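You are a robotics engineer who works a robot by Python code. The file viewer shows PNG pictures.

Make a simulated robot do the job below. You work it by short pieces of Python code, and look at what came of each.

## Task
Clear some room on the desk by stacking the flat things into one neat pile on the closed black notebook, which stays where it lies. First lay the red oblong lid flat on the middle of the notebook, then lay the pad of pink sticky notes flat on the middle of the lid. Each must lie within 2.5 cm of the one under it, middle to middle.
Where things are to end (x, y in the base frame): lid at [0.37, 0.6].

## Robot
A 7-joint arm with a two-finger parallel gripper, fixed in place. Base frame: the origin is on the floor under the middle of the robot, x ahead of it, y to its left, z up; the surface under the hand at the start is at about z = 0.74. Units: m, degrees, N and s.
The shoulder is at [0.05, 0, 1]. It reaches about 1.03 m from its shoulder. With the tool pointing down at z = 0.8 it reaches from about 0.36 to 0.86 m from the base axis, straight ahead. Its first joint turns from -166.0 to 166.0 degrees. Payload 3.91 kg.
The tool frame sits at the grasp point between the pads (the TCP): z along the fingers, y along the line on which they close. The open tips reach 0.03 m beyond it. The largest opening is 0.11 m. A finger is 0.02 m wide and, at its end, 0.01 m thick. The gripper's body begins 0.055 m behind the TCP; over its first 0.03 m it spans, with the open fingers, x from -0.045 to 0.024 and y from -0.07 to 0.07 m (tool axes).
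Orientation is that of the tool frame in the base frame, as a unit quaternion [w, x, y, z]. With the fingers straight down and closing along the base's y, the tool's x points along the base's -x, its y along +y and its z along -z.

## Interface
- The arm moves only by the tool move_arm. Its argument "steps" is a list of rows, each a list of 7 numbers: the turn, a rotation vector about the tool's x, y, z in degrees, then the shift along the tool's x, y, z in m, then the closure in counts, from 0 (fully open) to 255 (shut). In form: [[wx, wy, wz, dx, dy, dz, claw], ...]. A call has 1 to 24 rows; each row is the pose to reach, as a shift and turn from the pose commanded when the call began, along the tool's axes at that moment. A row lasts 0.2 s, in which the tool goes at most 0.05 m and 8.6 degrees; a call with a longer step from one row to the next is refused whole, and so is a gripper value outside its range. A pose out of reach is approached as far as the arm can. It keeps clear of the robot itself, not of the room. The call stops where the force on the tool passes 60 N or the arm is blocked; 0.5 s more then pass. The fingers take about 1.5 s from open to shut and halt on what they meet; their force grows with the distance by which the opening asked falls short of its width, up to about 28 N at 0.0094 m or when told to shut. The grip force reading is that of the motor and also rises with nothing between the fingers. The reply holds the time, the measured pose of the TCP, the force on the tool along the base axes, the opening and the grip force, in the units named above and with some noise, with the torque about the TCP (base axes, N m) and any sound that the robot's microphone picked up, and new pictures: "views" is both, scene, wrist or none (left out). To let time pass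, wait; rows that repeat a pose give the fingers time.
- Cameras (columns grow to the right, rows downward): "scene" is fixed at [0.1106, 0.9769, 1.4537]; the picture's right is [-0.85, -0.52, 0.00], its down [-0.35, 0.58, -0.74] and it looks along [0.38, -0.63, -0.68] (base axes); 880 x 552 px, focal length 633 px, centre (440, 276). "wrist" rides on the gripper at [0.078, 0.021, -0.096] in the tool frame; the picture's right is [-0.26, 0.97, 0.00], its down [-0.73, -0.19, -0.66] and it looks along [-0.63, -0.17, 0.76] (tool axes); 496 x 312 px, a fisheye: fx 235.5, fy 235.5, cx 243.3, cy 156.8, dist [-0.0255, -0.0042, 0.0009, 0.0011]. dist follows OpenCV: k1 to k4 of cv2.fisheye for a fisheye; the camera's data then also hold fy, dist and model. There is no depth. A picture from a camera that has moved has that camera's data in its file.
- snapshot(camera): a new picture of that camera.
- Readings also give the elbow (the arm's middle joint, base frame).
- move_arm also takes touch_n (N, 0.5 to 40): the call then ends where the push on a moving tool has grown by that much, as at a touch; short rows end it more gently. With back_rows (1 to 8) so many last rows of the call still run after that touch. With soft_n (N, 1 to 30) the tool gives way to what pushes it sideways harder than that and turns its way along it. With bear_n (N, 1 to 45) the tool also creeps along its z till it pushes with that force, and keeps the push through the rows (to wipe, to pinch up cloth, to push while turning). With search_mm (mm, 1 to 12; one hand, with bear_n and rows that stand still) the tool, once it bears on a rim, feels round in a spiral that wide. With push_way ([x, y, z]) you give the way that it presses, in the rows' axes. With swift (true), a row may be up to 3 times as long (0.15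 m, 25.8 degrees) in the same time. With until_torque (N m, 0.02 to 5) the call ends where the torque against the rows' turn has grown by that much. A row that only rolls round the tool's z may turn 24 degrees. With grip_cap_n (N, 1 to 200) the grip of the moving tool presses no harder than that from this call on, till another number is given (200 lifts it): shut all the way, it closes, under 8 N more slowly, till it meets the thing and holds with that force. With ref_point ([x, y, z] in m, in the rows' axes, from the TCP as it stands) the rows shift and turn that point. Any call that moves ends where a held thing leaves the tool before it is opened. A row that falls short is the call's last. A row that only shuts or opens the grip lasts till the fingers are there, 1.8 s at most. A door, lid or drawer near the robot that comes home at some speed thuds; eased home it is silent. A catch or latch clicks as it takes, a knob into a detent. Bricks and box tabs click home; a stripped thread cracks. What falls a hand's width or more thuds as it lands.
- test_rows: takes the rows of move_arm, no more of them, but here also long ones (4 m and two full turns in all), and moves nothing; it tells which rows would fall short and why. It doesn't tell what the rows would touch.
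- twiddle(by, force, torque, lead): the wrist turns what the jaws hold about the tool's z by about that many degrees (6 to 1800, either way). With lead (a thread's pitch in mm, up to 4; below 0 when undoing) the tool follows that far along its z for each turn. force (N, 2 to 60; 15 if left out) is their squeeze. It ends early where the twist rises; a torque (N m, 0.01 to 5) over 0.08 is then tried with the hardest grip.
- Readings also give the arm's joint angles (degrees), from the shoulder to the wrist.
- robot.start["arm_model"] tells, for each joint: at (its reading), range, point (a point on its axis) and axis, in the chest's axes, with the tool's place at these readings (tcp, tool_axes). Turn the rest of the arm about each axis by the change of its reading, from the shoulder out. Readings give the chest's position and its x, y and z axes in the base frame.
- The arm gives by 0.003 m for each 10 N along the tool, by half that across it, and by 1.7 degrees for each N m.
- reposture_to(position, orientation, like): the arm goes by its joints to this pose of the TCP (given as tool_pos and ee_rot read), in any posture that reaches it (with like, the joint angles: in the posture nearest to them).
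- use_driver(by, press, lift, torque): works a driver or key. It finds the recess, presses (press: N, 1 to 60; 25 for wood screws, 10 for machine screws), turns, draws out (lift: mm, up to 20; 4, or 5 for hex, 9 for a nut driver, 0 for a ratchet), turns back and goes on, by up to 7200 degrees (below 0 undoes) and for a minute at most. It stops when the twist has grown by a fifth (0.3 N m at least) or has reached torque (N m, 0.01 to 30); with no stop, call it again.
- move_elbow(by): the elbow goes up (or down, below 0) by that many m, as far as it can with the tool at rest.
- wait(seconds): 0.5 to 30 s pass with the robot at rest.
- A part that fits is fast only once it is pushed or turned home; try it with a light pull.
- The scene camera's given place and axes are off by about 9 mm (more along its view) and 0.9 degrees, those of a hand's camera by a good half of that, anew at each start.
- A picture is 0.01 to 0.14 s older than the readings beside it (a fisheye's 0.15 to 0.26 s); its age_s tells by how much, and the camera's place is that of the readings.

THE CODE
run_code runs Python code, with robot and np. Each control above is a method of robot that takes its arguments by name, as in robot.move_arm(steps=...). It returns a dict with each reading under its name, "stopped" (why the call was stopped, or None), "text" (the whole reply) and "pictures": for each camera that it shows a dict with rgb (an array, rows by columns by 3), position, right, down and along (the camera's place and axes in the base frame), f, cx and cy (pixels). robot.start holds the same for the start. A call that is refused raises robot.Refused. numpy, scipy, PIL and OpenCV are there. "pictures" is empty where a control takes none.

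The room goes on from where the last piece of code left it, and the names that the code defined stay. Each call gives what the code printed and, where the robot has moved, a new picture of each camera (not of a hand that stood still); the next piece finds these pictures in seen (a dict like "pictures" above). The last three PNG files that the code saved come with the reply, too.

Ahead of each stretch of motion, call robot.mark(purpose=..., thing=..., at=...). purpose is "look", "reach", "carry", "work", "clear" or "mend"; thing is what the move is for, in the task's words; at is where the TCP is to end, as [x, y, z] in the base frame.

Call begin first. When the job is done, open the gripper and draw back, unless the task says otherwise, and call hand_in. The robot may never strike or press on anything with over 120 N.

Request:
begin()

```text
The code runs in /workdir/runs/start0.
time_s: 0.0
tool_pos: [0.3388, 0.4942, 1.0021]
ee_rot: [0.0, 0.0, 1.0, 0.0]
wrist_force: [1.1, 0.2, 0.2]
torque: [-0.01, 0.02, 0.04]
width: 0.1099
grasp_force: 0.1
joint angles: [-59.8, 23.6, -0.2, 95.7, 0.1, 60.7, 59.5]
elbow: [0.1523, 0.1771, 1.37]
chest position: [0.0, 0.0015, 1.0002]
chest axes: [[1.0, 0.0004, 0.0], [-0.0004, 1.0, -0.0001], [0.0, 0.0001, 1.0]]
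at 0 s; pictures: scene, wrist
```

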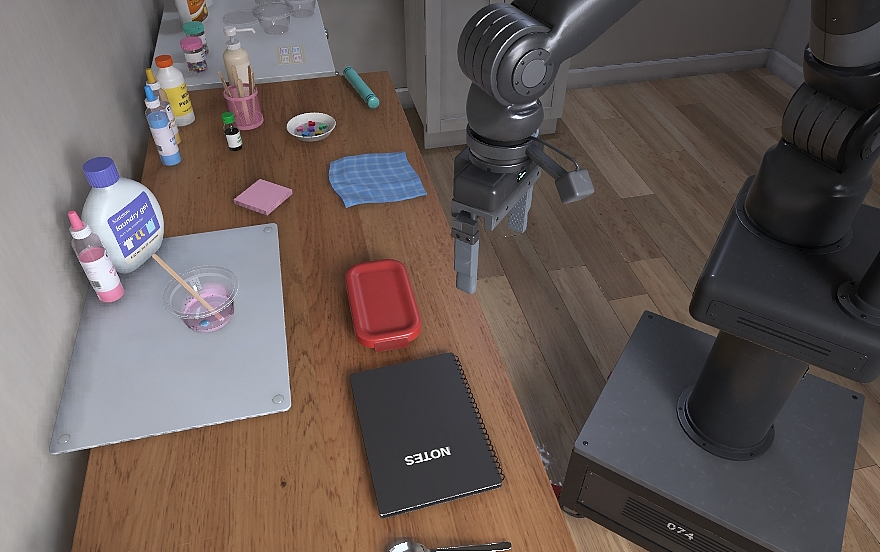

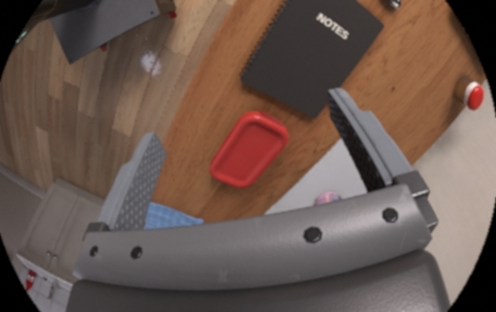

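```python
import cv2
from PIL import Image
from scipy.spatial.transform import Rotation as R
S=robot.start
print(S.keys())
for k,v in S['pictures'].items():
    print(k,{a:b for a,b in v.items() if a!='rgb'})
print(S['arm_model'])
sc=S['pictures']['scene']; wr=S['pictures']['wrist']
def crop(p,x0,y0,x1,y1,s,name):
    im=Image.fromarray(np.array(p['rgb']).astype(np.uint8)).crop((x0,y0,x1,y1)).resize(((x1-x0)*s,(y1-y0)*s),Image.BICUBIC)
    im.save(name)
crop(sc,320,240,460,370,7,'lid.png')
crop(sc,220,160,320,230,10,'pad.png')
crop(wr,190,0,400,200,5,'wr.png')
```

```text
dict_keys(['stopped', 'text', 'time_s', 'tool_pos', 'ee_rot', 'wrist_force', 'torque', 'width', 'grasp_force', 'joint angles', 'elbow', 'chest position', 'chest axes', 'pictures', 'arm_model'])
scene {'position': array([0.1106, 0.9769, 1.4537]), 'right': array([-0.853 , -0.5218,  0.    ]), 'down': array([-0.3524,  0.5761, -0.7375]), 'along': array([ 0.3849, -0.6292, -0.6753]), 'f': 633.2, 'cx': 440.0, 'cy': 276.0, 'age_s': 0.104}
wrist {'position': array([0.2615, 0.5152, 1.0988]), 'right': array([0.2576, 0.9662, 0.0011]), 'down': array([ 0.7292, -0.1952,  0.6558]), 'along': array([ 0.6339, -0.1682, -0.7549]), 'f': 235.5, 'cx': 243.3, 'cy': 156.8, 'fy': 235.5, 'dist': array([-0.0255, -0.0042,  0.0009,  0.0011]), 'model': 'fisheye', 'age_s': 0.192}
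{'at': [-59.77, 23.56, -0.17, 95.72, 0.08, 60.71, 59.54], 'range': [[-164.0, 164.0], [-84.0, 118.0], [-147.0, 147.0], [2.0, 147.0], [-164.0, 164.0], [-115.0, 115.0], [-172.0, 172.0]], 'point': [[0.05, -0.0001, -0.1798], [0.05, -0.0001, 0.0002], [0.0753, 0.0434, 0.1157], [0.1529, 0.1763, 0.3694], [0.2192, 0.2892, 0.3413], [0.3394, 0.4938, 0.2083], [0.3394, 0.4938, 0.1383]], 'axis': [[0.0, 0.0001, -1.0], [-0.864, 0.5035, 0.0], [0.2013, 0.3453, 0.9166], [-0.8626, 0.506, -0.0012], [0.4418, 0.7521, -0.489], [-0.8622, 0.5065, 0.0], [0.0001, 0.0001, -1.0]], 'slides': [False, False, False, False, False, False, False], 'tcp': [0.3394, 0.4938, 0.0033], 'tool_axes': [[-1.0, -0.0004, -0.0001], [-0.0004, 1.0, 0.0001], [0.0001, 0.0001, -1.0]]}
at 0 s; pictures: lid.png, pad.png, wr.png
```

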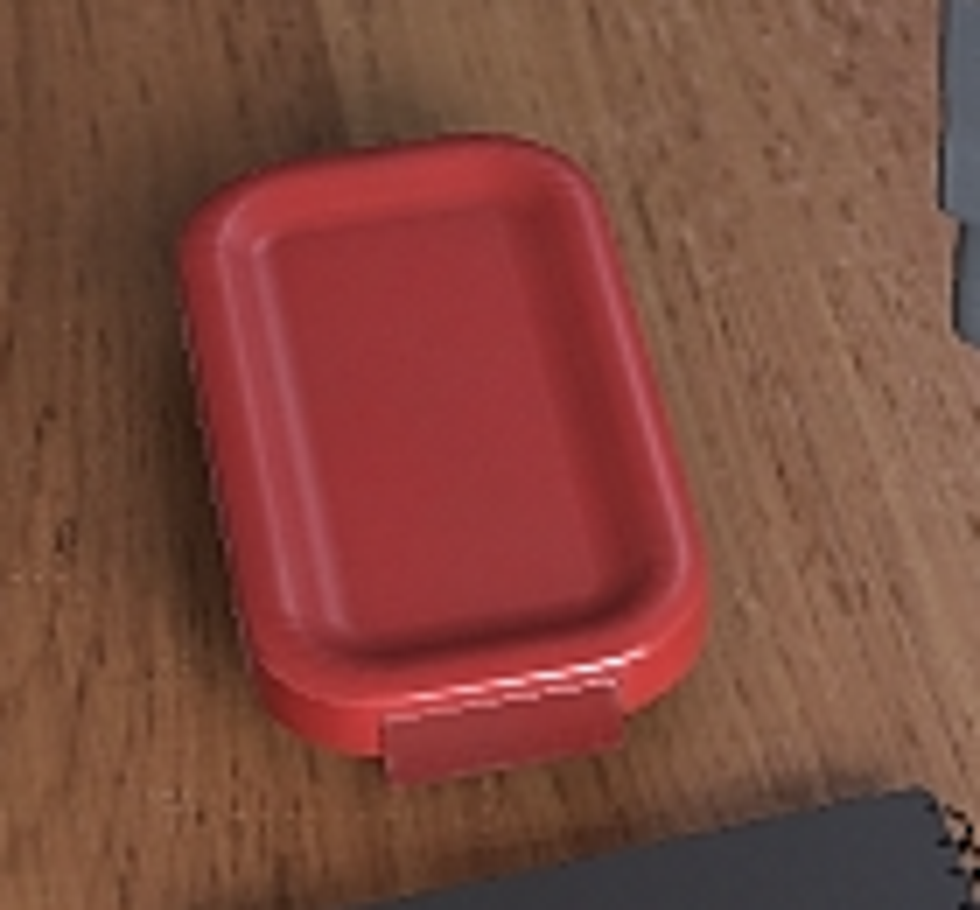

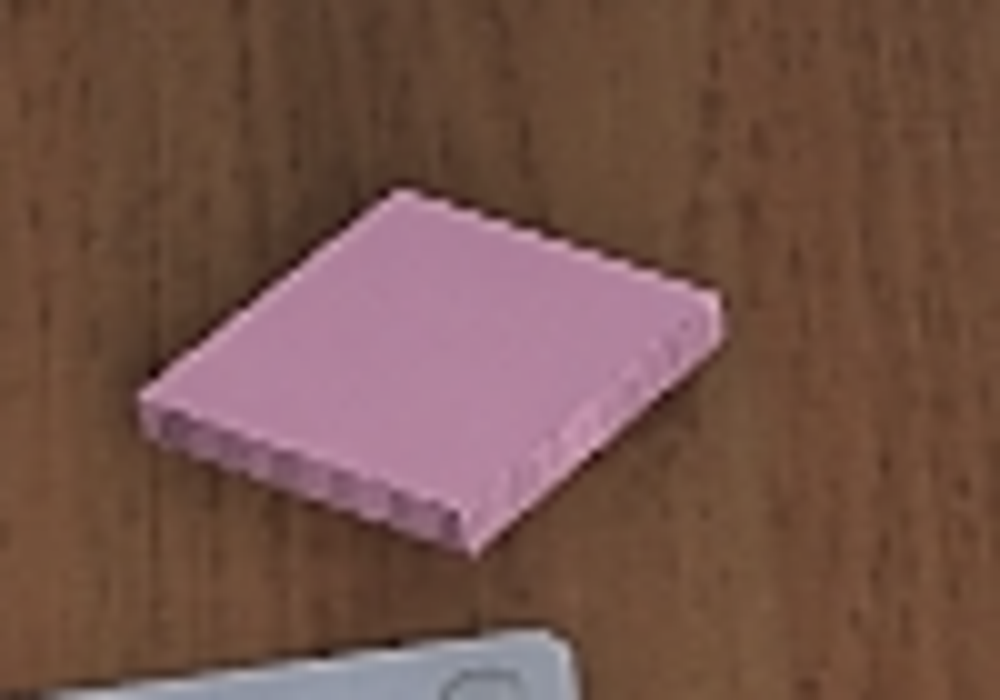

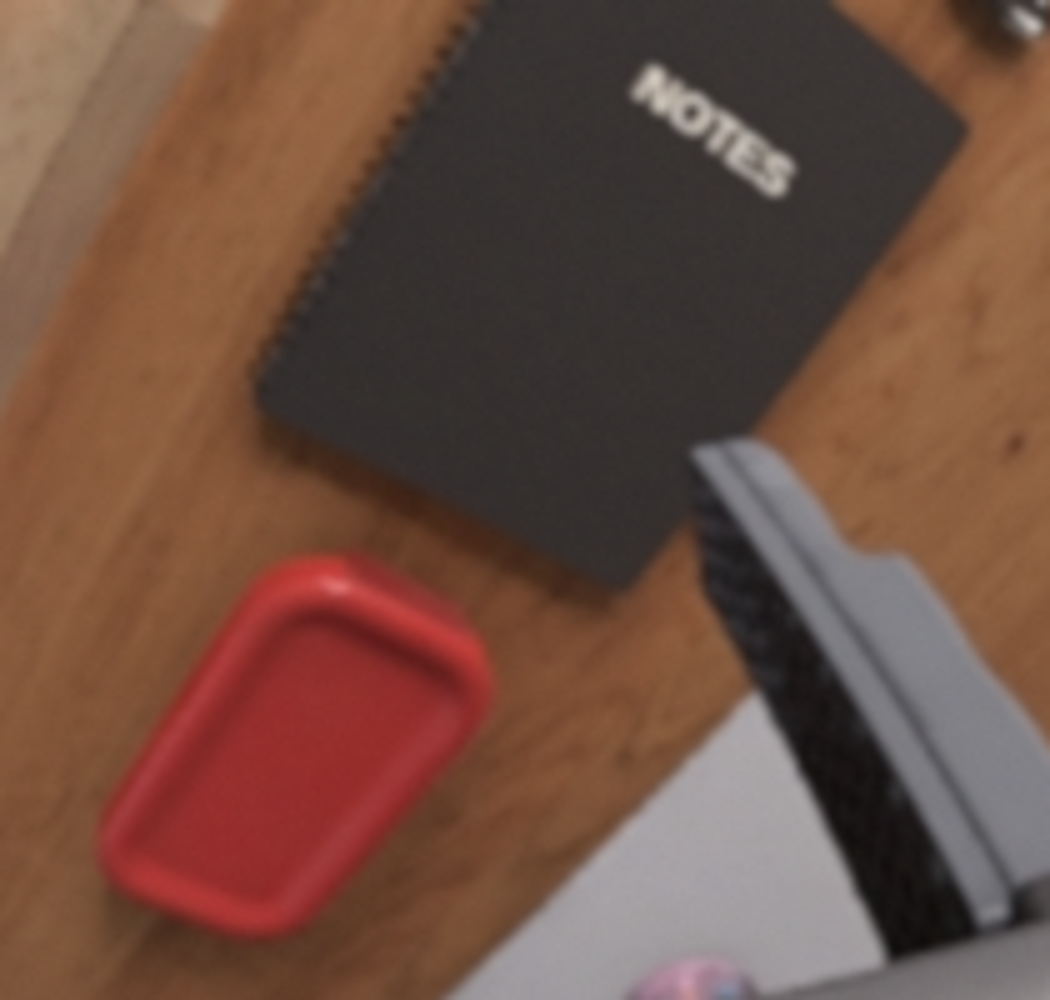

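```python
def ray(p,u,v):
    if p.get('model')=='fisheye':
        K=np.array([[p['f'],0,p['cx']],[0,p['fy'],p['cy']],[0,0,1.]])
        x,y=cv2.fisheye.undistortPoints(np.array([[[u,v]]],float),K,np.array(p['dist'],float))[0,0]
    else:
        x,y=(u-p['cx'])/p['f'],(v-p['cy'])/p['f']
    d=x*p['right']+y*p['down']+p['along']
    return d/np.linalg.norm(d)
def onz(p,u,v,z):
    d=ray(p,u,v); return p['position']+d*(z-p['position'][2])/d[2]
def proj(p,P):
    P=np.asarray(P,float); q=P-p['position']
    x=q@p['right'];y=q@p['down'];z=q@p['along']
    if p.get('model')=='fisheye':
        r=np.hypot(x,y);th=np.arctan2(r,z);k=p['dist']
        td=th*(1+k[0]*th**2+k[1]*th**4+k[2]*th**6+k[3]*th**8)
        return np.stack([p['cx']+p['f']*td*x/r,p['cy']+p['fy']*td*y/r],-1)
    return np.stack([p['cx']+p['f']*x/z,p['cy']+p['f']*y/z],-1)
def tri(obs):
    A=np.zeros((3,3));b=np.zeros(3)
    for p,u,v in obs:
        d=ray(p,u,v);M=np.eye(3)-np.outer(d,d);A+=M;b+=M@p['position']
    X=np.linalg.solve(A,b)
    return X,[np.linalg.norm(np.cross(ray(p,u,v),X-p['position'])) for p,u,v in obs]
def top(p,x0,x1,y0,y1,z,name=None,res=0.0004,grid=0.02):
    xs=np.arange(x0,x1,res);ys=np.arange(y1,y0,-res)
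    X,Y=np.meshgrid(xs,ys)
    uv=proj(p,np.stack([X,Y,np.full_like(X,z)],-1)).astype(np.float32)
    im=cv2.remap(np.array(p['rgb']).astype(np.uint8),uv[...,0],uv[...,1],cv2.INTER_CUBIC)
    raw=im.copy()
    if grid:
        ov=im.copy()
        for x in np.arange(np.ceil(x0/grid)*grid,x1,grid):
            c=int(round((x-x0)/res));cv2.line(ov,(c,0),(c,im.shape[0]),(0,255,255),1)
        for y in np.arange(np.ceil(y0/grid)*grid,y1,grid):
            r=int(round((y1-y)/res));cv2.line(ov,(0,r),(im.shape[1],r),(0,255,255),1)
        im=cv2.addWeighted(im,.7,ov,.3,0)
        for x in np.arange(np.ceil(x0/grid)*grid,x1,grid):
            c=int(round((x-x0)/res));cv2.putText(im,'%.2f'%x,(c+1,12),0,.4,(255,255,255),1)
        for y in np.arange(np.ceil(y0/grid)*grid,y1,grid):
            r=int(round((y1-y)/res));cv2.putText(im,'%.2f'%y,(1,r-2),0,.4,(255,255,255),1)
    if name: Image.fromarray(im).save(name)
    return raw
top(sc,.22,.62,.32,.74,.755,'ts.png');top(wr,.22,.62,.32,.74,.755,'tw.png')
crop(sc,335,340,520,530,5,'nb.png')
pc=[(220+402/10-.5,160+188/10-.5),(220+720/10-.5,160+292/10-.5),(220+468/10-.5,160+513/10-.5),(220+138/10-.5,160+398/10-.5)]
for z in (.74,.75):
    P=np.array([onz(sc,u,v,z) for u,v in pc]);print(P,P.mean(0),[np.linalg.norm(P[i]-P[i-1]) for i in range(4)],[np.degrees(np.arctan2(*(P[i]-P[i-1])[[1,0]])) for i in range(4)])
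```

```text
[[0.977656   0.25302751 0.74      ]
 [0.89884509 0.2474815  0.74      ]
 [0.89077078 0.32747835 0.74      ]
 [0.97054548 0.3330121  0.74      ]] [0.93445434 0.29024986 0.74      ] [np.float64(0.08030002176967774), np.float64(0.07900580723560152), np.float64(0.08040329843410841), np.float64(0.07996640682141026)] [np.float64(-84.91983911969666), np.float64(-175.97466515390855), np.float64(95.76351254526855), np.float64(3.9680947912437943)]
[[0.96550726 0.26317005 0.75      ]
 [0.88780061 0.25770174 0.75      ]
 [0.87983942 0.33657771 0.75      ]
 [0.95849637 0.34203393 0.75      ]] [0.92291091 0.29987086 0.75      ] [np.float64(0.07917489886411945), np.float64(0.0778988182032965), np.float64(0.07927672846865925), np.float64(0.0788459583581706)] [np.float64(-84.9198391196967), np.float64(-175.9746651539084), np.float64(95.76351254526857), np.float64(3.9680947912437254)]
at 0 s; pictures: ts.png, tw.png, nb.png
```

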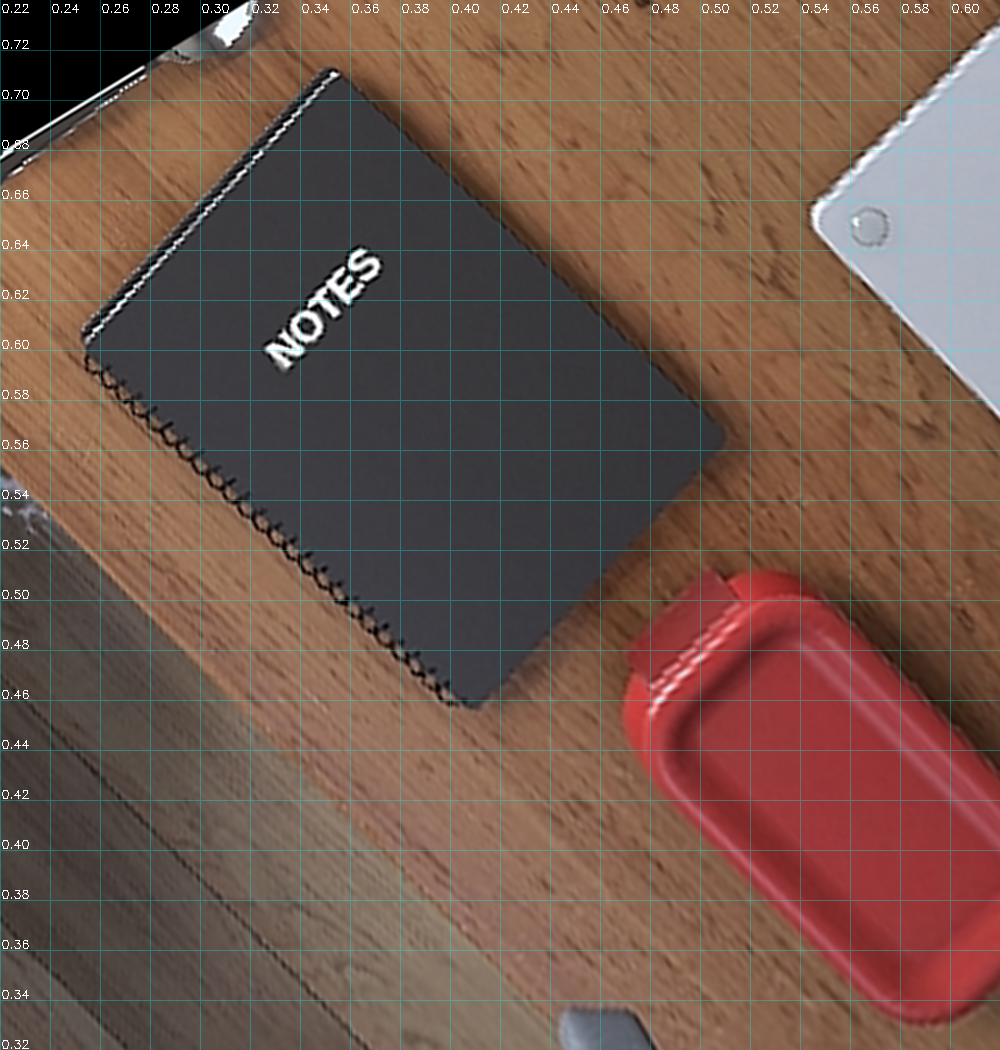

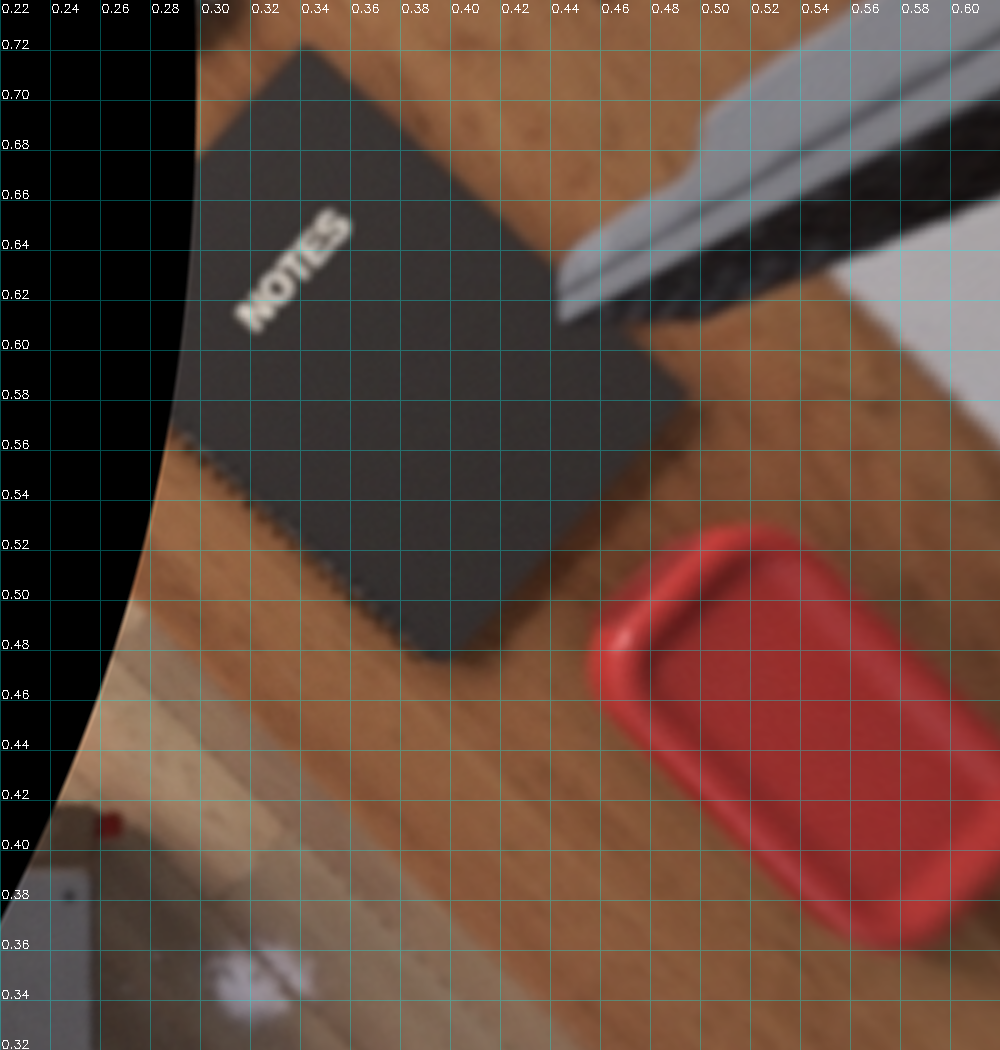

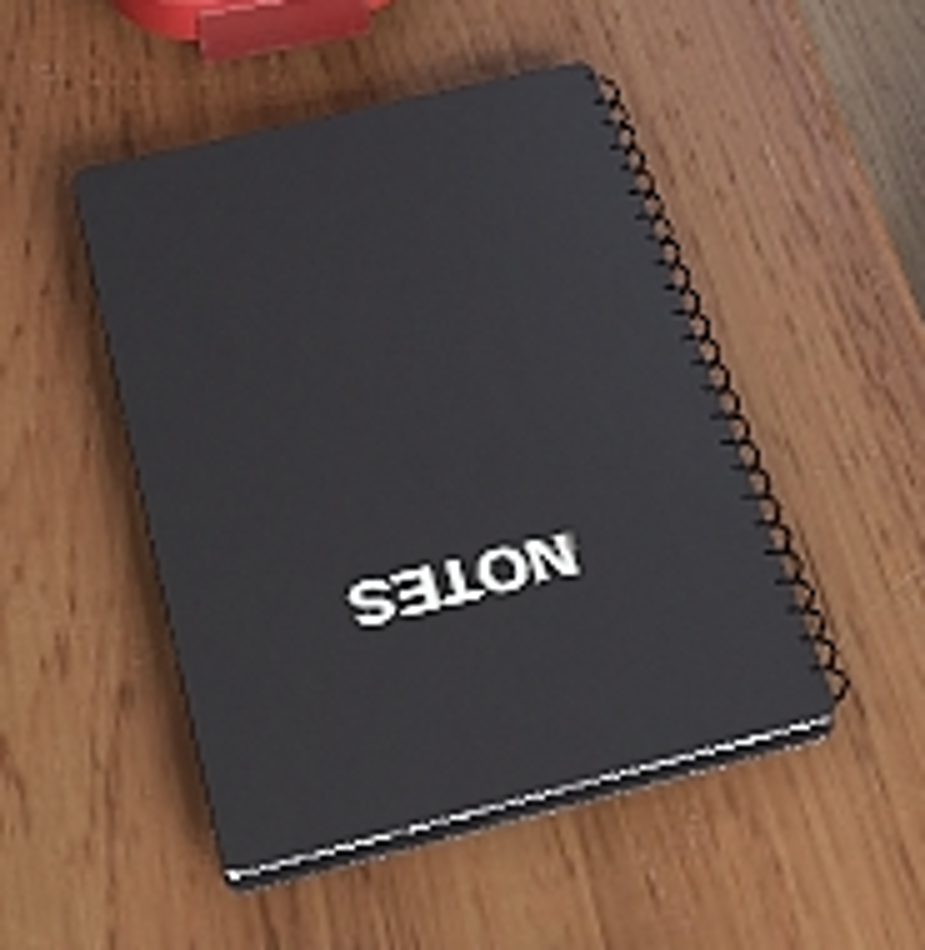

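```python
def avg(cam,n=4):
    ps=[robot.snapshot(camera=cam)['pictures'][cam] for _ in range(n)]
    p=dict(ps[-1]);p['rgb']=np.mean([np.array(q['rgb'],float) for q in ps],0)
    for k in('position','right','down','along'): p[k]=np.mean([q[k] for q in ps],0)
    return p
sc0=avg('scene');wr0=avg('wrist')
def redrect(p,z,box=(.42,.70,.28,.56)):
    res=.0004
    im=top(p,*box,z,res=res).astype(float)
    m=((im[...,0]>2.1*im[...,1])&(im[...,0]>70)).astype(np.uint8)
    m=cv2.morphologyEx(m,cv2.MORPH_CLOSE,np.ones((15,15)))
    c=max(cv2.findContours(m,cv2.RETR_EXTERNAL,cv2.CHAIN_APPROX_NONE)[0],key=cv2.contourArea)
    (u,v),(a,b),an=cv2.minAreaRect(c)
    return box[0]+u*res,box[3]-v*res,a*res,b*res,-an
for z in(.75,.755,.76): print(z,redrect(sc0,z),redrect(wr0,z))
def Rt(yaw,lean=0):
    # yaw: heading of -tool x; lean: fingers point outward along that heading
    return R.from_euler('z',yaw,degrees=True)*R.from_euler('y',180-lean,degrees=True)
cmdP=np.array(S['tool_pos']);cmdR=Rt(0)
def row(P,Rr,c):
    return [*map(float,(cmdR.inv()*Rr).as_rotvec(degrees=True)),*map(float,cmdR.inv().apply(np.array(P)-cmdP)),int(c)]
print(Rt(5,35).as_matrix())
for lean in(20,25,30,35,40):
    Rr=Rt(5,lean);P=np.array([.905,.325,.75])-Rr.apply([0,0,.025])
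    print(lean,P,robot.test_rows(steps=[row(P+[0,0,.08],Rr,0),row(P,Rr,0)])['text'])
top(sc0,.42,.70,.28,.56,.755,'ts.png',res=.0003);top(wr0,.42,.70,.28,.56,.755,'tw.png',res=.0003)
```

```text
0.75 (0.5581669921875, 0.4204293212890625, 0.20444580078125002, 0.10293638916015625, -45.28791427612305) (0.5493, 0.44570000000000004, 0.19572713623046875, 0.10889444580078125, -45.0)
0.755 (0.5547931518554687, 0.4244821411132813, 0.20301209716796875, 0.10231445312500001, -45.42757034301758) (0.5451, 0.44670000000000004, 0.19289873046875, 0.10719738769531251, -45.0)
0.76 (0.5516184204101562, 0.4285261962890625, 0.20186419677734377, 0.10152861328125, -45.52085494995117) (0.5411000122070313, 0.4477000122070313, 0.18978743896484376, 0.10578316650390626, -45.0)
[[-0.81603492 -0.08715574  0.5713938 ]
 [-0.0713938   0.9961947   0.04999048]
 [-0.57357644  0.         -0.81915204]]
20 [0.89648203 0.32425477 0.77349232] would fall short: row 1, 2 (row 1: the arm is stretched; short by 0.026 m and 1.0 degrees; no clear posture reaches the last pose from here; it does with the tool turned by [3.0, -30.0, 0.0] degrees about the base axes)
25 [0.89447475 0.32407916 0.77265769] every row is in reach
30 [0.89254757 0.32391055 0.77165064] every row is in reach
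35 [0.89071515 0.32375024 0.7704788 ] every row is in reach
40 [0.88899146 0.32359943 0.76915111] every row is in reach
at 0 s; pictures: scene, wrist, ts.png, tw.png
```

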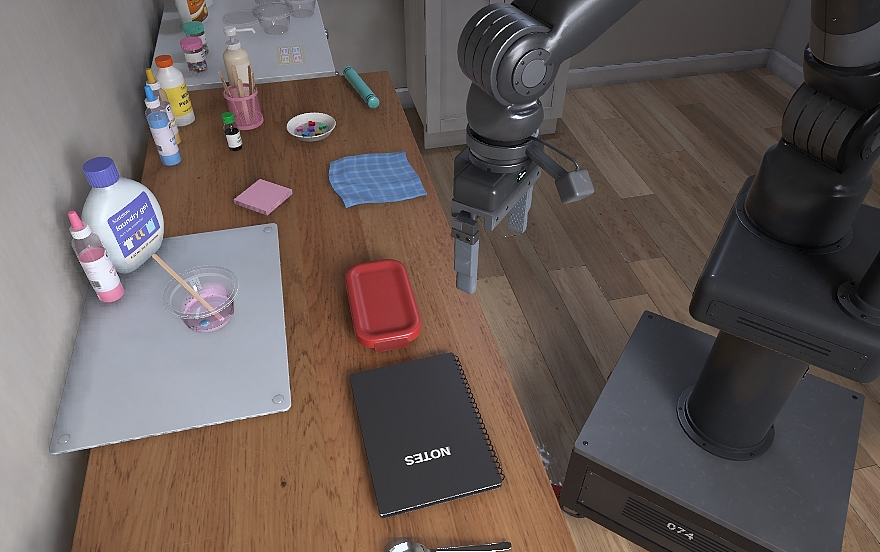

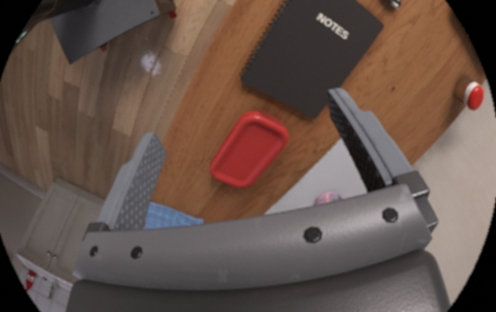

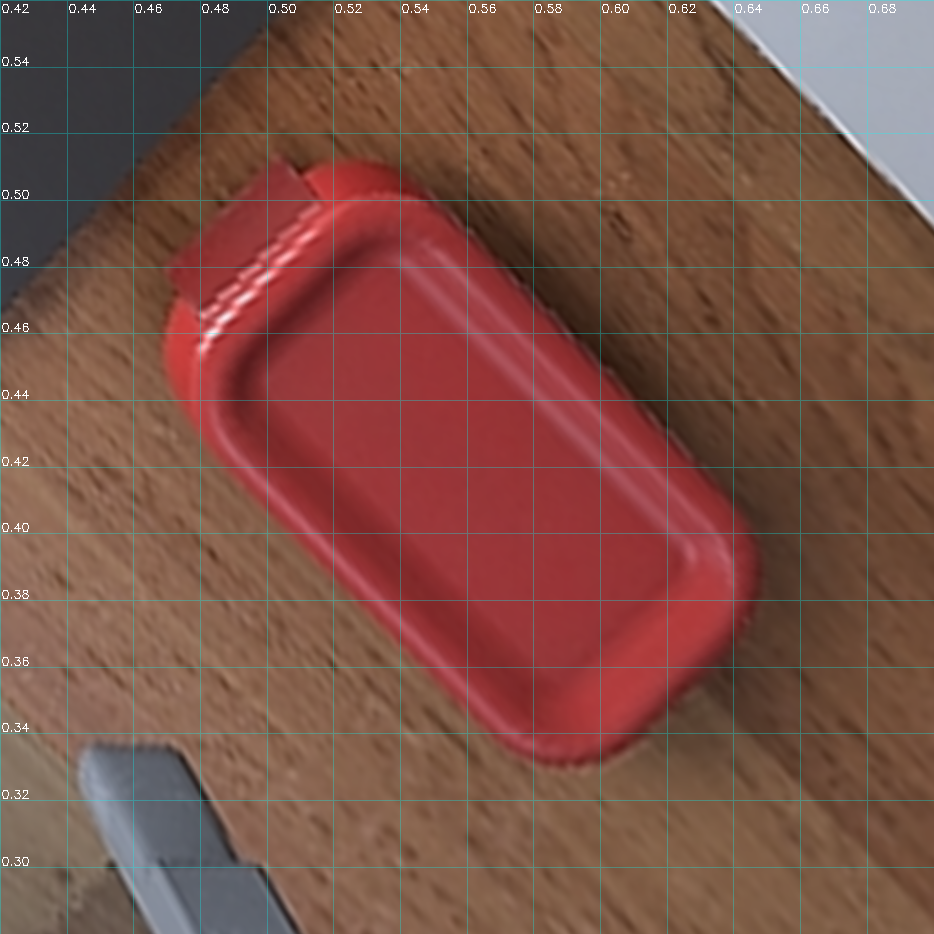

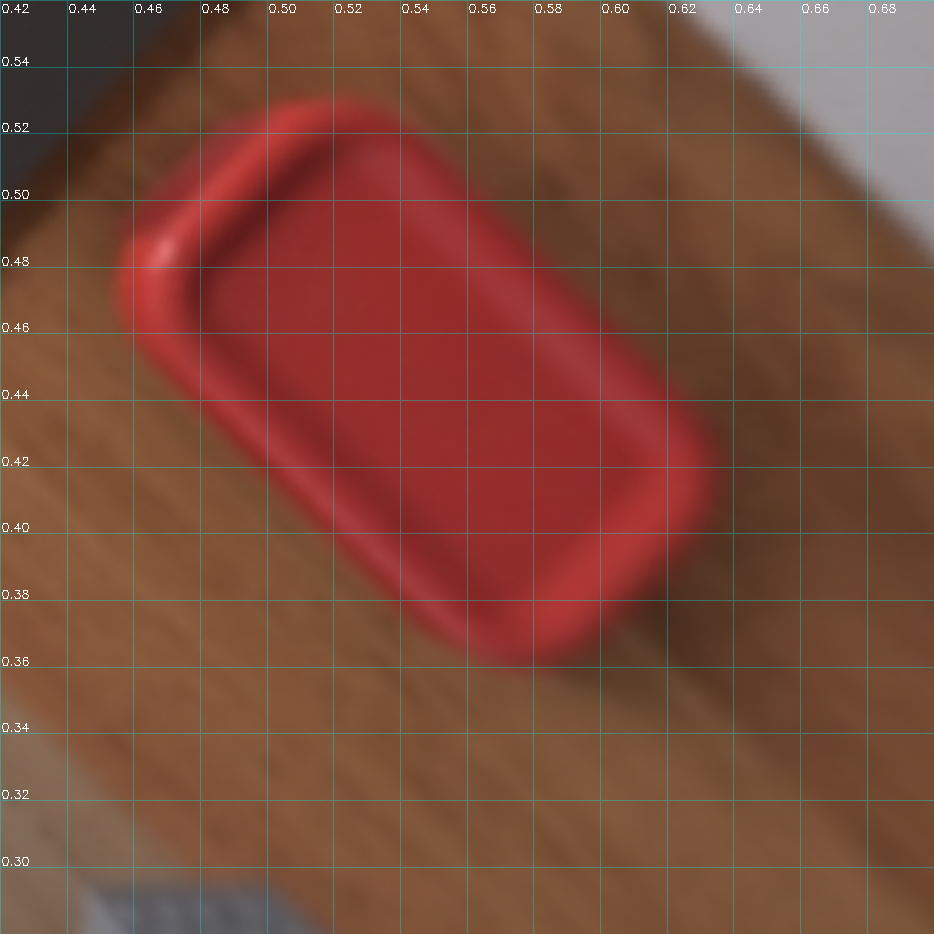

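```python
from scipy.spatial.transform import Slerp
from scipy.special import comb
claw=0
def plan(ctrl,Rr,c=None,vmax=.04,wmax=7.,nmin=2,rot_end=1.0):
    c=claw if c is None else c
    C=np.array([cmdP,*ctrl],float);k=len(C)-1
    t=np.linspace(0,1,400)
    B=sum(comb(k,i)*(t**i*(1-t)**(k-i))[:,None]*C[i] for i in range(k+1))
    L=np.r_[0,np.cumsum(np.linalg.norm(np.diff(B,axis=0),axis=1))]+t*1e-9
    sl=Slerp([0,1],R.concatenate([cmdR,Rr]))
    for n in range(nmin,25):
        v=np.minimum(1,np.minimum(np.arange(1,n+1),np.arange(n,0,-1))/3.5)
        s=np.cumsum(v)/v.sum()
        Ps=np.stack([np.interp(s*L[-1],L,B[:,i]) for i in range(3)],1)
        sr=np.clip(s/rot_end,0,1);Rs=sl(sr)
        dp=np.linalg.norm(np.diff(np.vstack([cmdP,Ps]),axis=0),axis=1).max()
        dw=np.diff(np.r_[0,sr]).max()*np.degrees((cmdR.inv()*Rr).magnitude())
        if dp<=vmax and dw<=wmax:break
    return [row(Ps[i],Rs[i],round(claw+(c-claw)*s[i])) for i in range(n)]
def show(r):
    print({k:r.get(k) for k in('stopped','time_s','tool_pos','ee_rot','wrist_force','torque','width','grasp_force','joint angles','elbow')})
def go(ctrl,Rr=None,c=None,vmax=.04,wmax=7.,nmin=2,rot_end=1.0,**kw):
    global cmdP,cmdR,claw,last
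    Rr=cmdR if Rr is None else Rr
    rows=plan(ctrl,Rr,c,vmax,wmax,nmin,rot_end)
    r=robot.move_arm(steps=rows,**kw);last=r
    cmdR=Rr;claw=rows[-1][6]
    cmdP=np.array(ctrl[-1],float) if not r['stopped'] else np.array(r['tool_pos'])
    print(r['text']);return r
robot.mark(purpose='reach',thing='red oblong lid',at=[.544,.446,.775])
r=go([[.53,.449,.95],[.544,.446,.83]],Rt(-45),rot_end=.9)
wr1=avg('wrist');sc1=avg('scene');r1=r
for z in(.75,.755,.76,.765): print(z,redrect(wr1,z),redrect(wr0,z))
crop(wr1,90,20,420,270,3,'wr.png');top(wr1,.42,.70,.28,.56,.758,'tw.png',res=.0003);crop(sc1,310,190,470,370,6,'lid.png')
```

```text
time_s: 2.5
tool_pos: [0.5453, 0.446, 0.831]
ee_rot: [-0.002, 0.382, 0.924, 0.0]
wrist_force: [-0.2, 0.0, 1.1]
torque: [-0.01, 0.02, 0.02]
width: 0.1099
grasp_force: 0.1
joint angles: [-48.4, 47.0, -10.1, 82.9, 9.7, 51.0, 80.4]
elbow: [0.2754, 0.2458, 1.2575]
joints allow a turn about the tool's z of: [120.0, -290.0]
chest position: [0.0001, 0.0015, 1.0002]
chest axes: [[1.0, 0.0004, -0.0001], [-0.0004, 1.0, -0.0001], [0.0001, 0.0001, 1.0]]
0.75 (0.5418400146484375, 0.44147854003906256, 0.18517266845703126, 0.10816744384765625, -44.790122985839844) (0.5493, 0.44570000000000004, 0.19572713623046875, 0.10889444580078125, -45.0)
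0.755 (0.5407430419921875, 0.4435869995117188, 0.1801077880859375, 0.1050793212890625, -44.756187438964844) (0.5451, 0.44670000000000004, 0.19289873046875, 0.10719738769531251, -45.0)
0.76 (0.5397454223632813, 0.44558918457031255, 0.17473529052734377, 0.1019619384765625, -44.747596740722656) (0.5411000122070313, 0.4477000122070313, 0.18978743896484376, 0.10578316650390626, -45.0)
0.765 (0.5385387451171875, 0.447775048828125, 0.1693346923828125, 0.09884091796875001, -44.771732330322266) (0.5370000122070312, 0.4486000122070313, 0.18724185791015627, 0.1040861083984375, -45.0)
at 2 s; pictures: scene, wrist, wr.png, tw.png, lid.png
```

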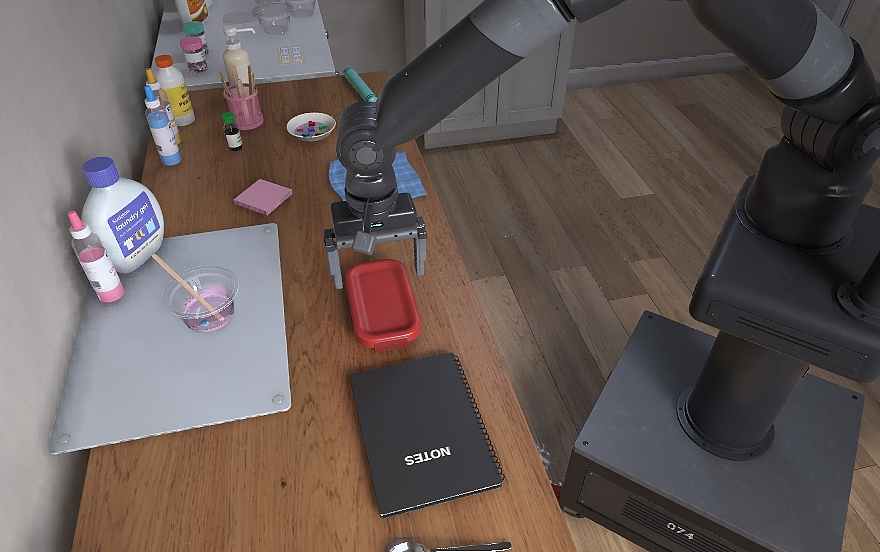

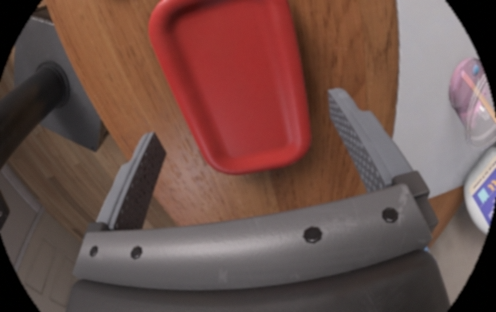

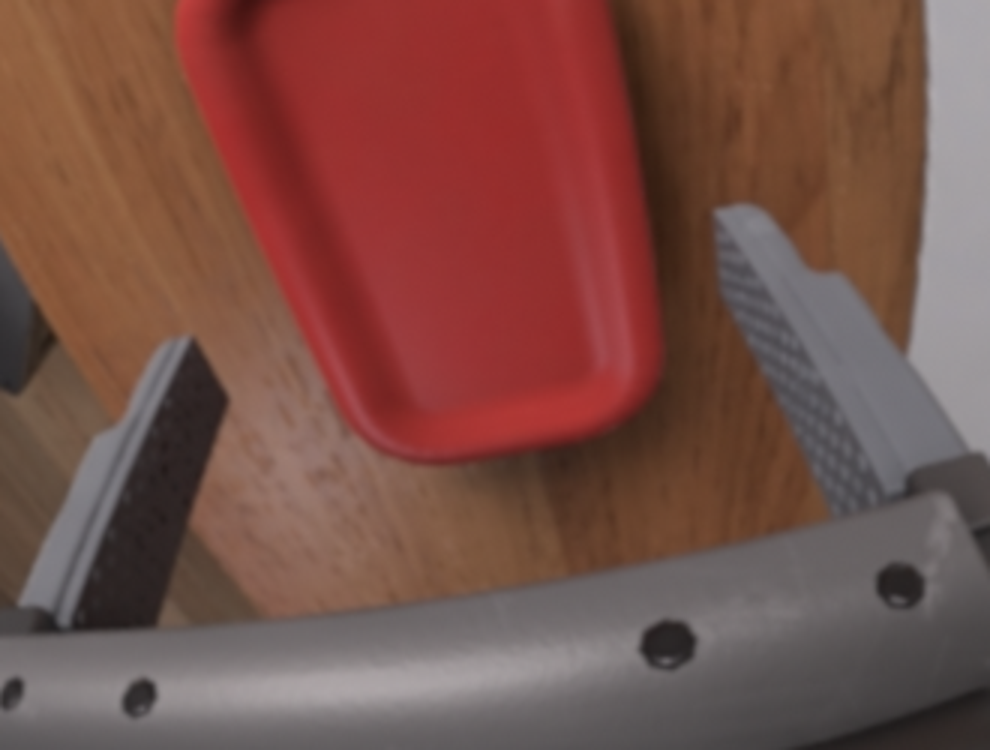

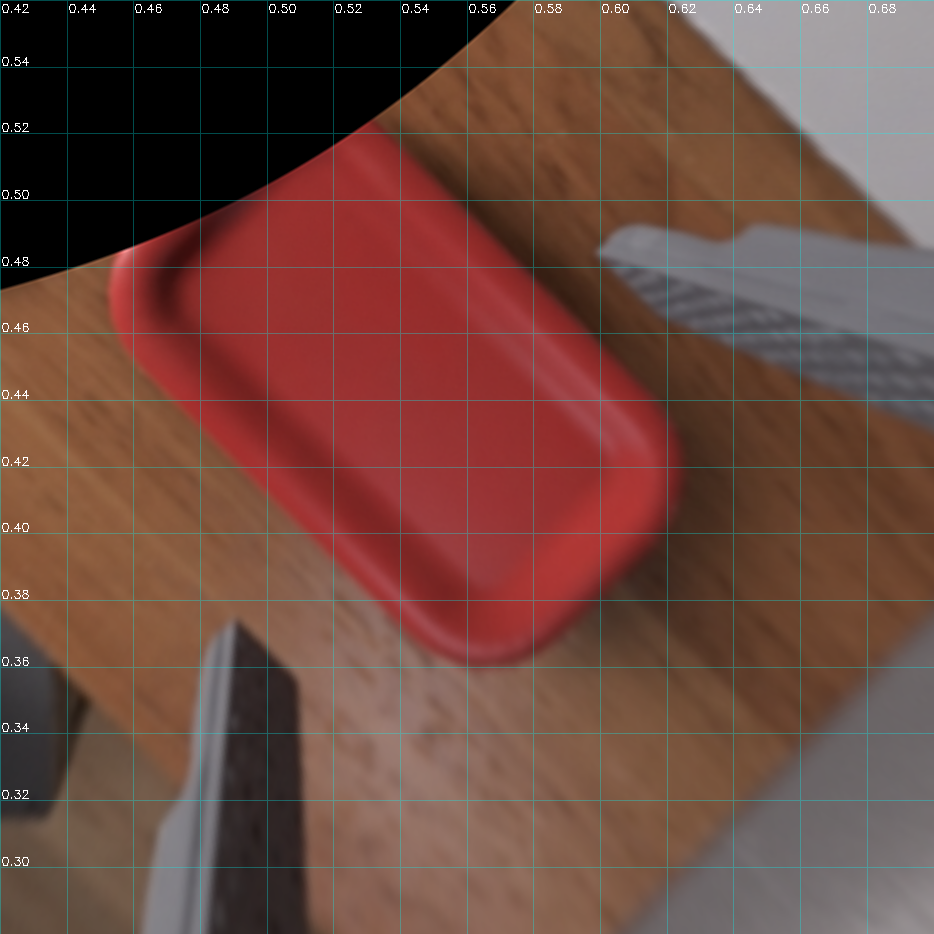

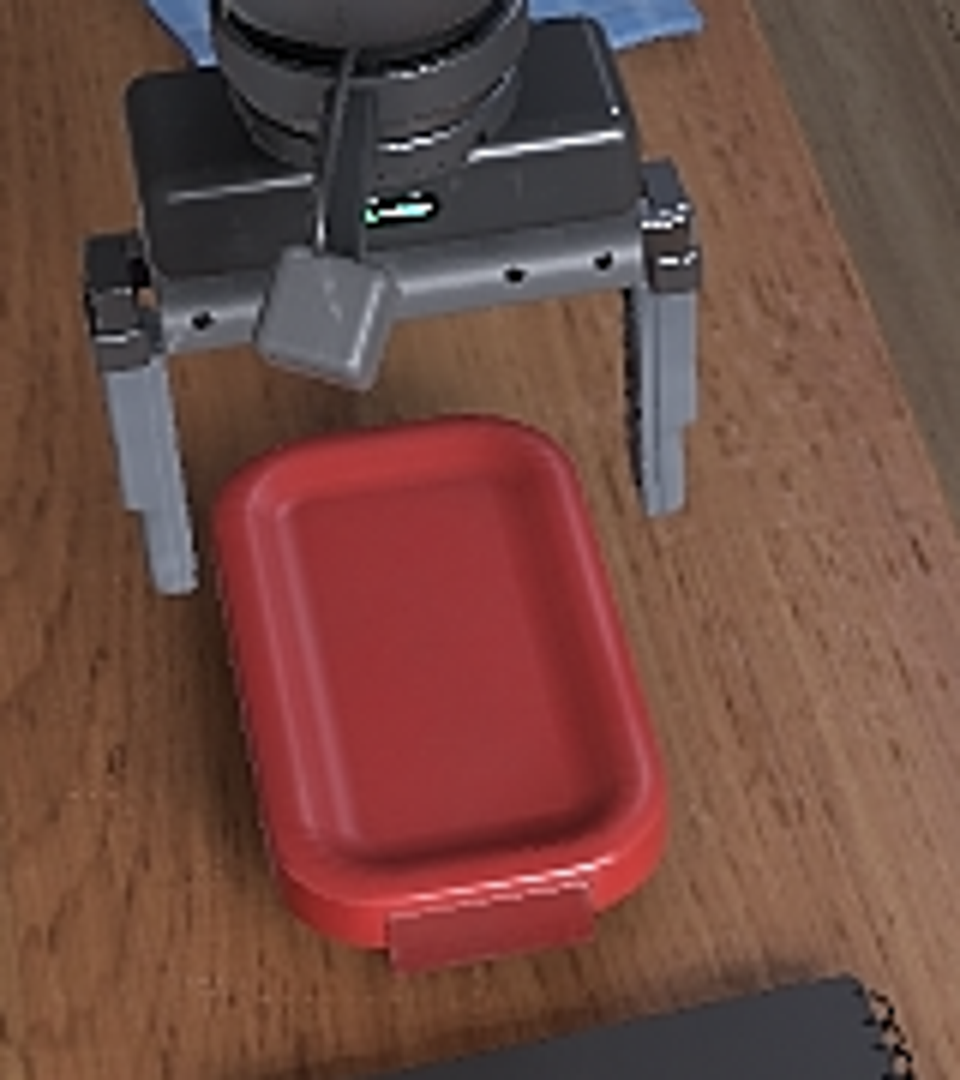

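```python
def pose(r):
    q=r['ee_rot'];return np.array(r['tool_pos']),R.from_quat([q[1],q[2],q[3],q[0]])
P1,R1=pose(r1);P0,R0=pose(S)
tips=np.array([[.01,-.055,.03],[-.01,-.055,.03],[.01,.055,.03],[-.01,.055,.03]])
print(proj(wr1,P1+R1.apply(tips)));print(proj(wr0,P0+R0.apply(tips)))
print(np.array([[189,335],[229,400],[714,210],[720,290]])/3+[89.5,19.5])
print(proj(sc1,P1+R1.apply(tips)));print(np.array([[648,518],[197,591]])/6+[309.5,189.5])
print(proj(sc1,P0+R0.apply(tips)))
crop(sc0,440,170,560,300,8,'a.png')
crop(wr0,120,60,380,230,4,'b.png')
crop(wr0,0,0,496,312,3,'c.png')
```

```text
[[162.15581557 130.33989296]
 [174.54327161 152.54880929]
 [330.55244006  91.5989094 ]
 [332.2955497  118.83333406]]
[[160.09547389 128.42181857]
 [172.28275782 150.41107315]
 [325.59257034  89.95771981]
 [327.66588174 116.95921725]]
[[152.5        131.16666667]
 [165.83333333 152.83333333]
 [327.5         89.5       ]
 [329.5        116.16666667]]
[[414.58765817 289.48855   ]
 [411.85820058 280.65275436]
 [340.91797394 301.82354394]
 [339.26115761 292.62030909]]
[[417.5        275.83333333]
 [342.33333333 288.        ]]
[[520.0020936  249.33244064]
 [504.88316189 243.69506503]
 [474.58492055 305.76728958]
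 [458.45028426 298.92788821]]
at 2 s; pictures: a.png, b.png, c.png
```

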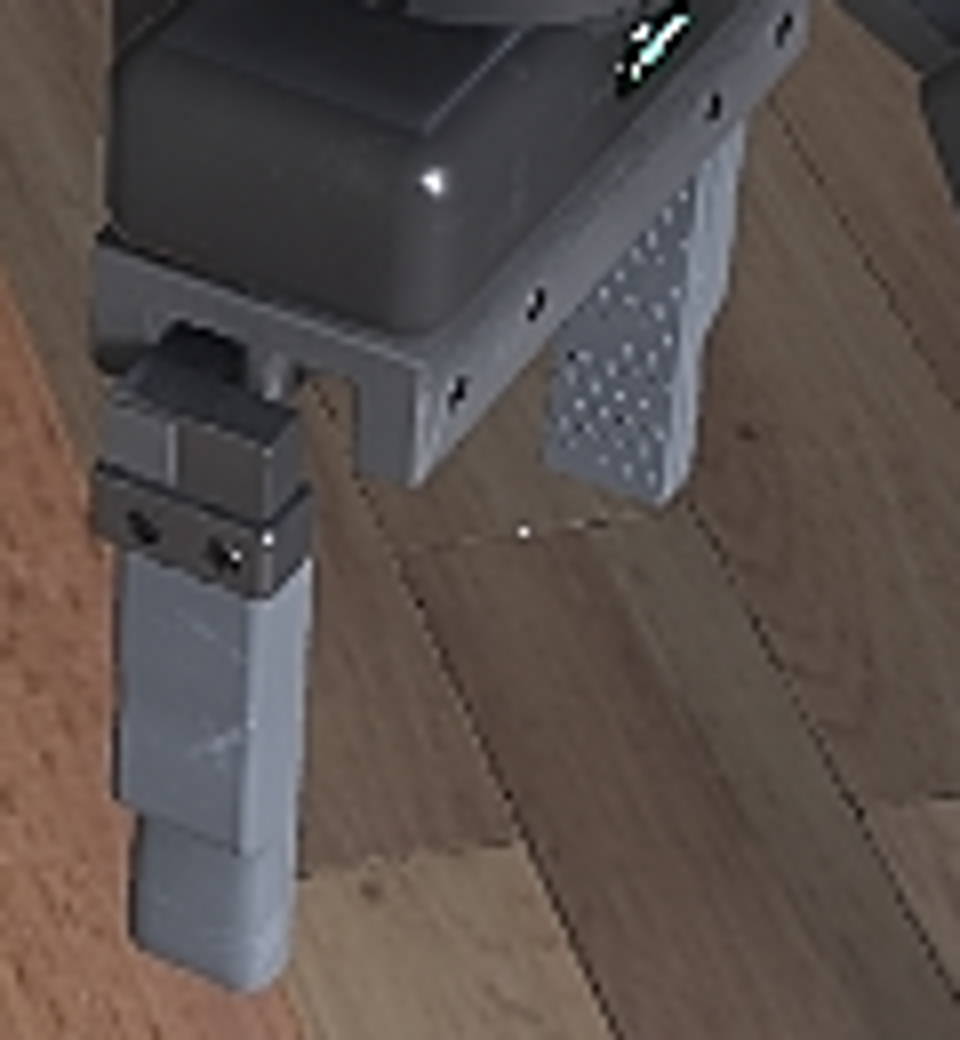

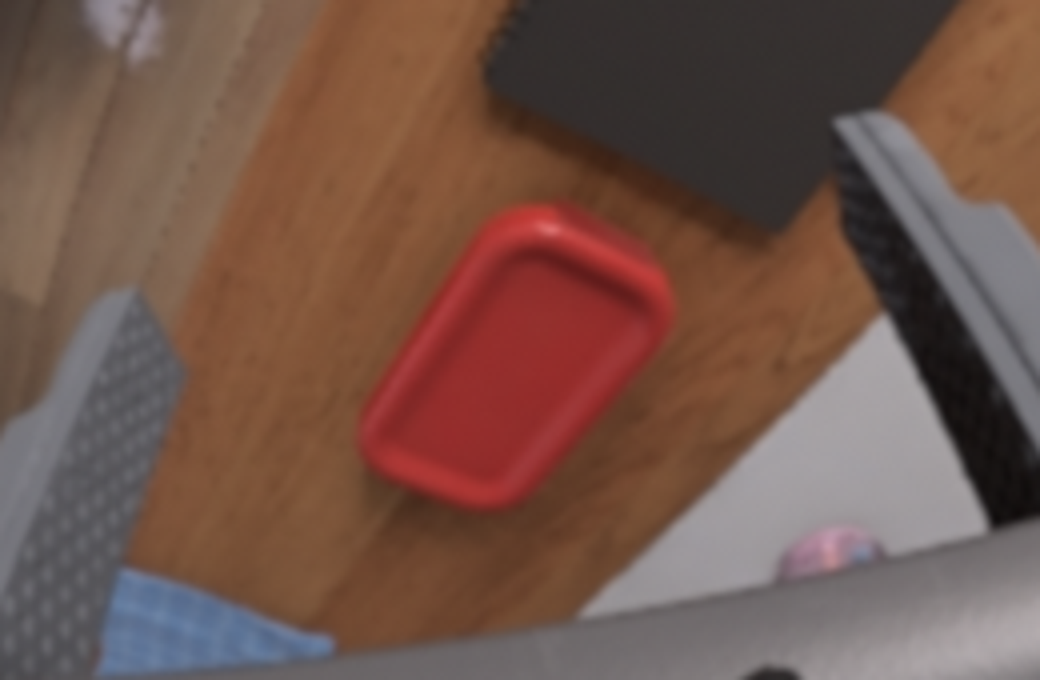

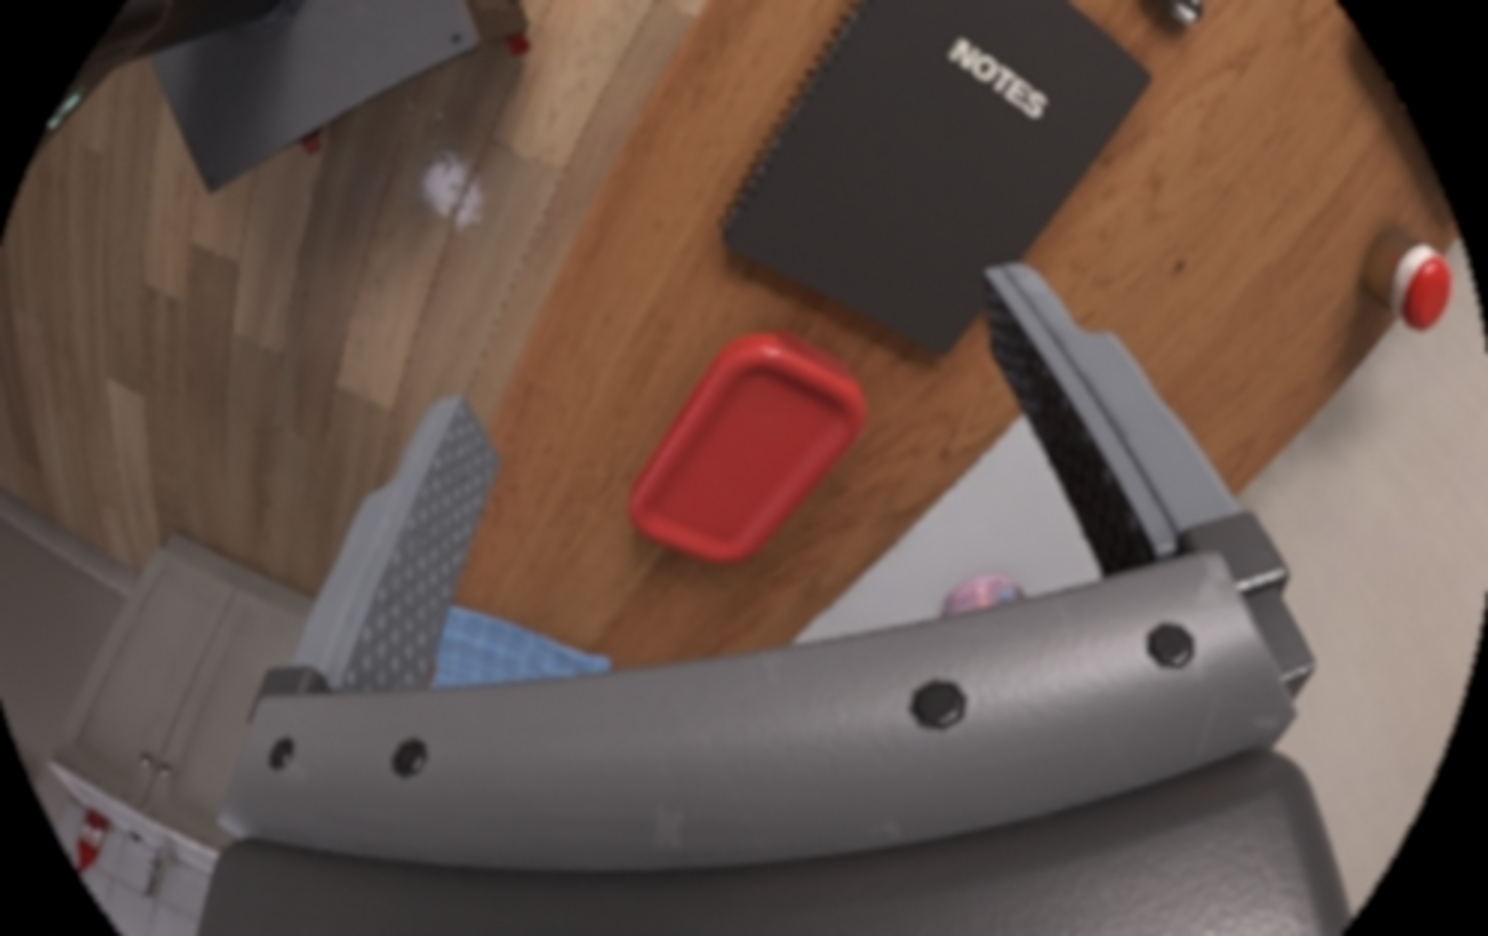

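```python
from scipy.optimize import least_squares
rs=[robot.snapshot(camera='wrist') for _ in range(12)]
print(rs[0].keys())
print(np.std([q['pictures']['wrist']['position'] for q in rs],0),np.mean([q['pictures']['wrist']['position'] for q in rs],0),wr1['position'],seen['wrist']['position'] if 'wrist' in seen else None)
if 'tool_pos' in rs[0]: print(np.mean([q['tool_pos'] for q in rs],0),np.std([q['tool_pos'] for q in rs],0))
for p,(P,Rr) in((wr0,(P0,R0)),(wr,(P0,R0)),(wr1,(P1,R1))):
    print(Rr.inv().apply(p['position']-P),Rr.inv().apply([p['right'],p['down'],p['along']]).round(4))
```

```text
dict_keys(['stopped', 'text', 'taken', 'pictures'])
[1.11022302e-16 1.11022302e-16 3.33066907e-16] [0.5041 0.5142 0.9251] [0.5041 0.5142 0.9251] [0.5041 0.5142 0.9251]
[ 0.0773  0.021  -0.0967] [[-0.2576  0.9662 -0.0011]
 [-0.7292 -0.1952 -0.6558]
 [-0.6339 -0.1682  0.7549]]
[ 0.0773  0.021  -0.0967] [[-0.2576  0.9662 -0.0011]
 [-0.7292 -0.1952 -0.6558]
 [-0.6339 -0.1682  0.7549]]
[ 0.07767896  0.01905307 -0.09384269] [[-2.598e-01  9.657e-01  3.000e-04]
 [-7.282e-01 -1.957e-01 -6.569e-01]
 [-6.344e-01 -1.708e-01  7.539e-01]]
at 2 s; pictures: none, as the robot has not moved
```

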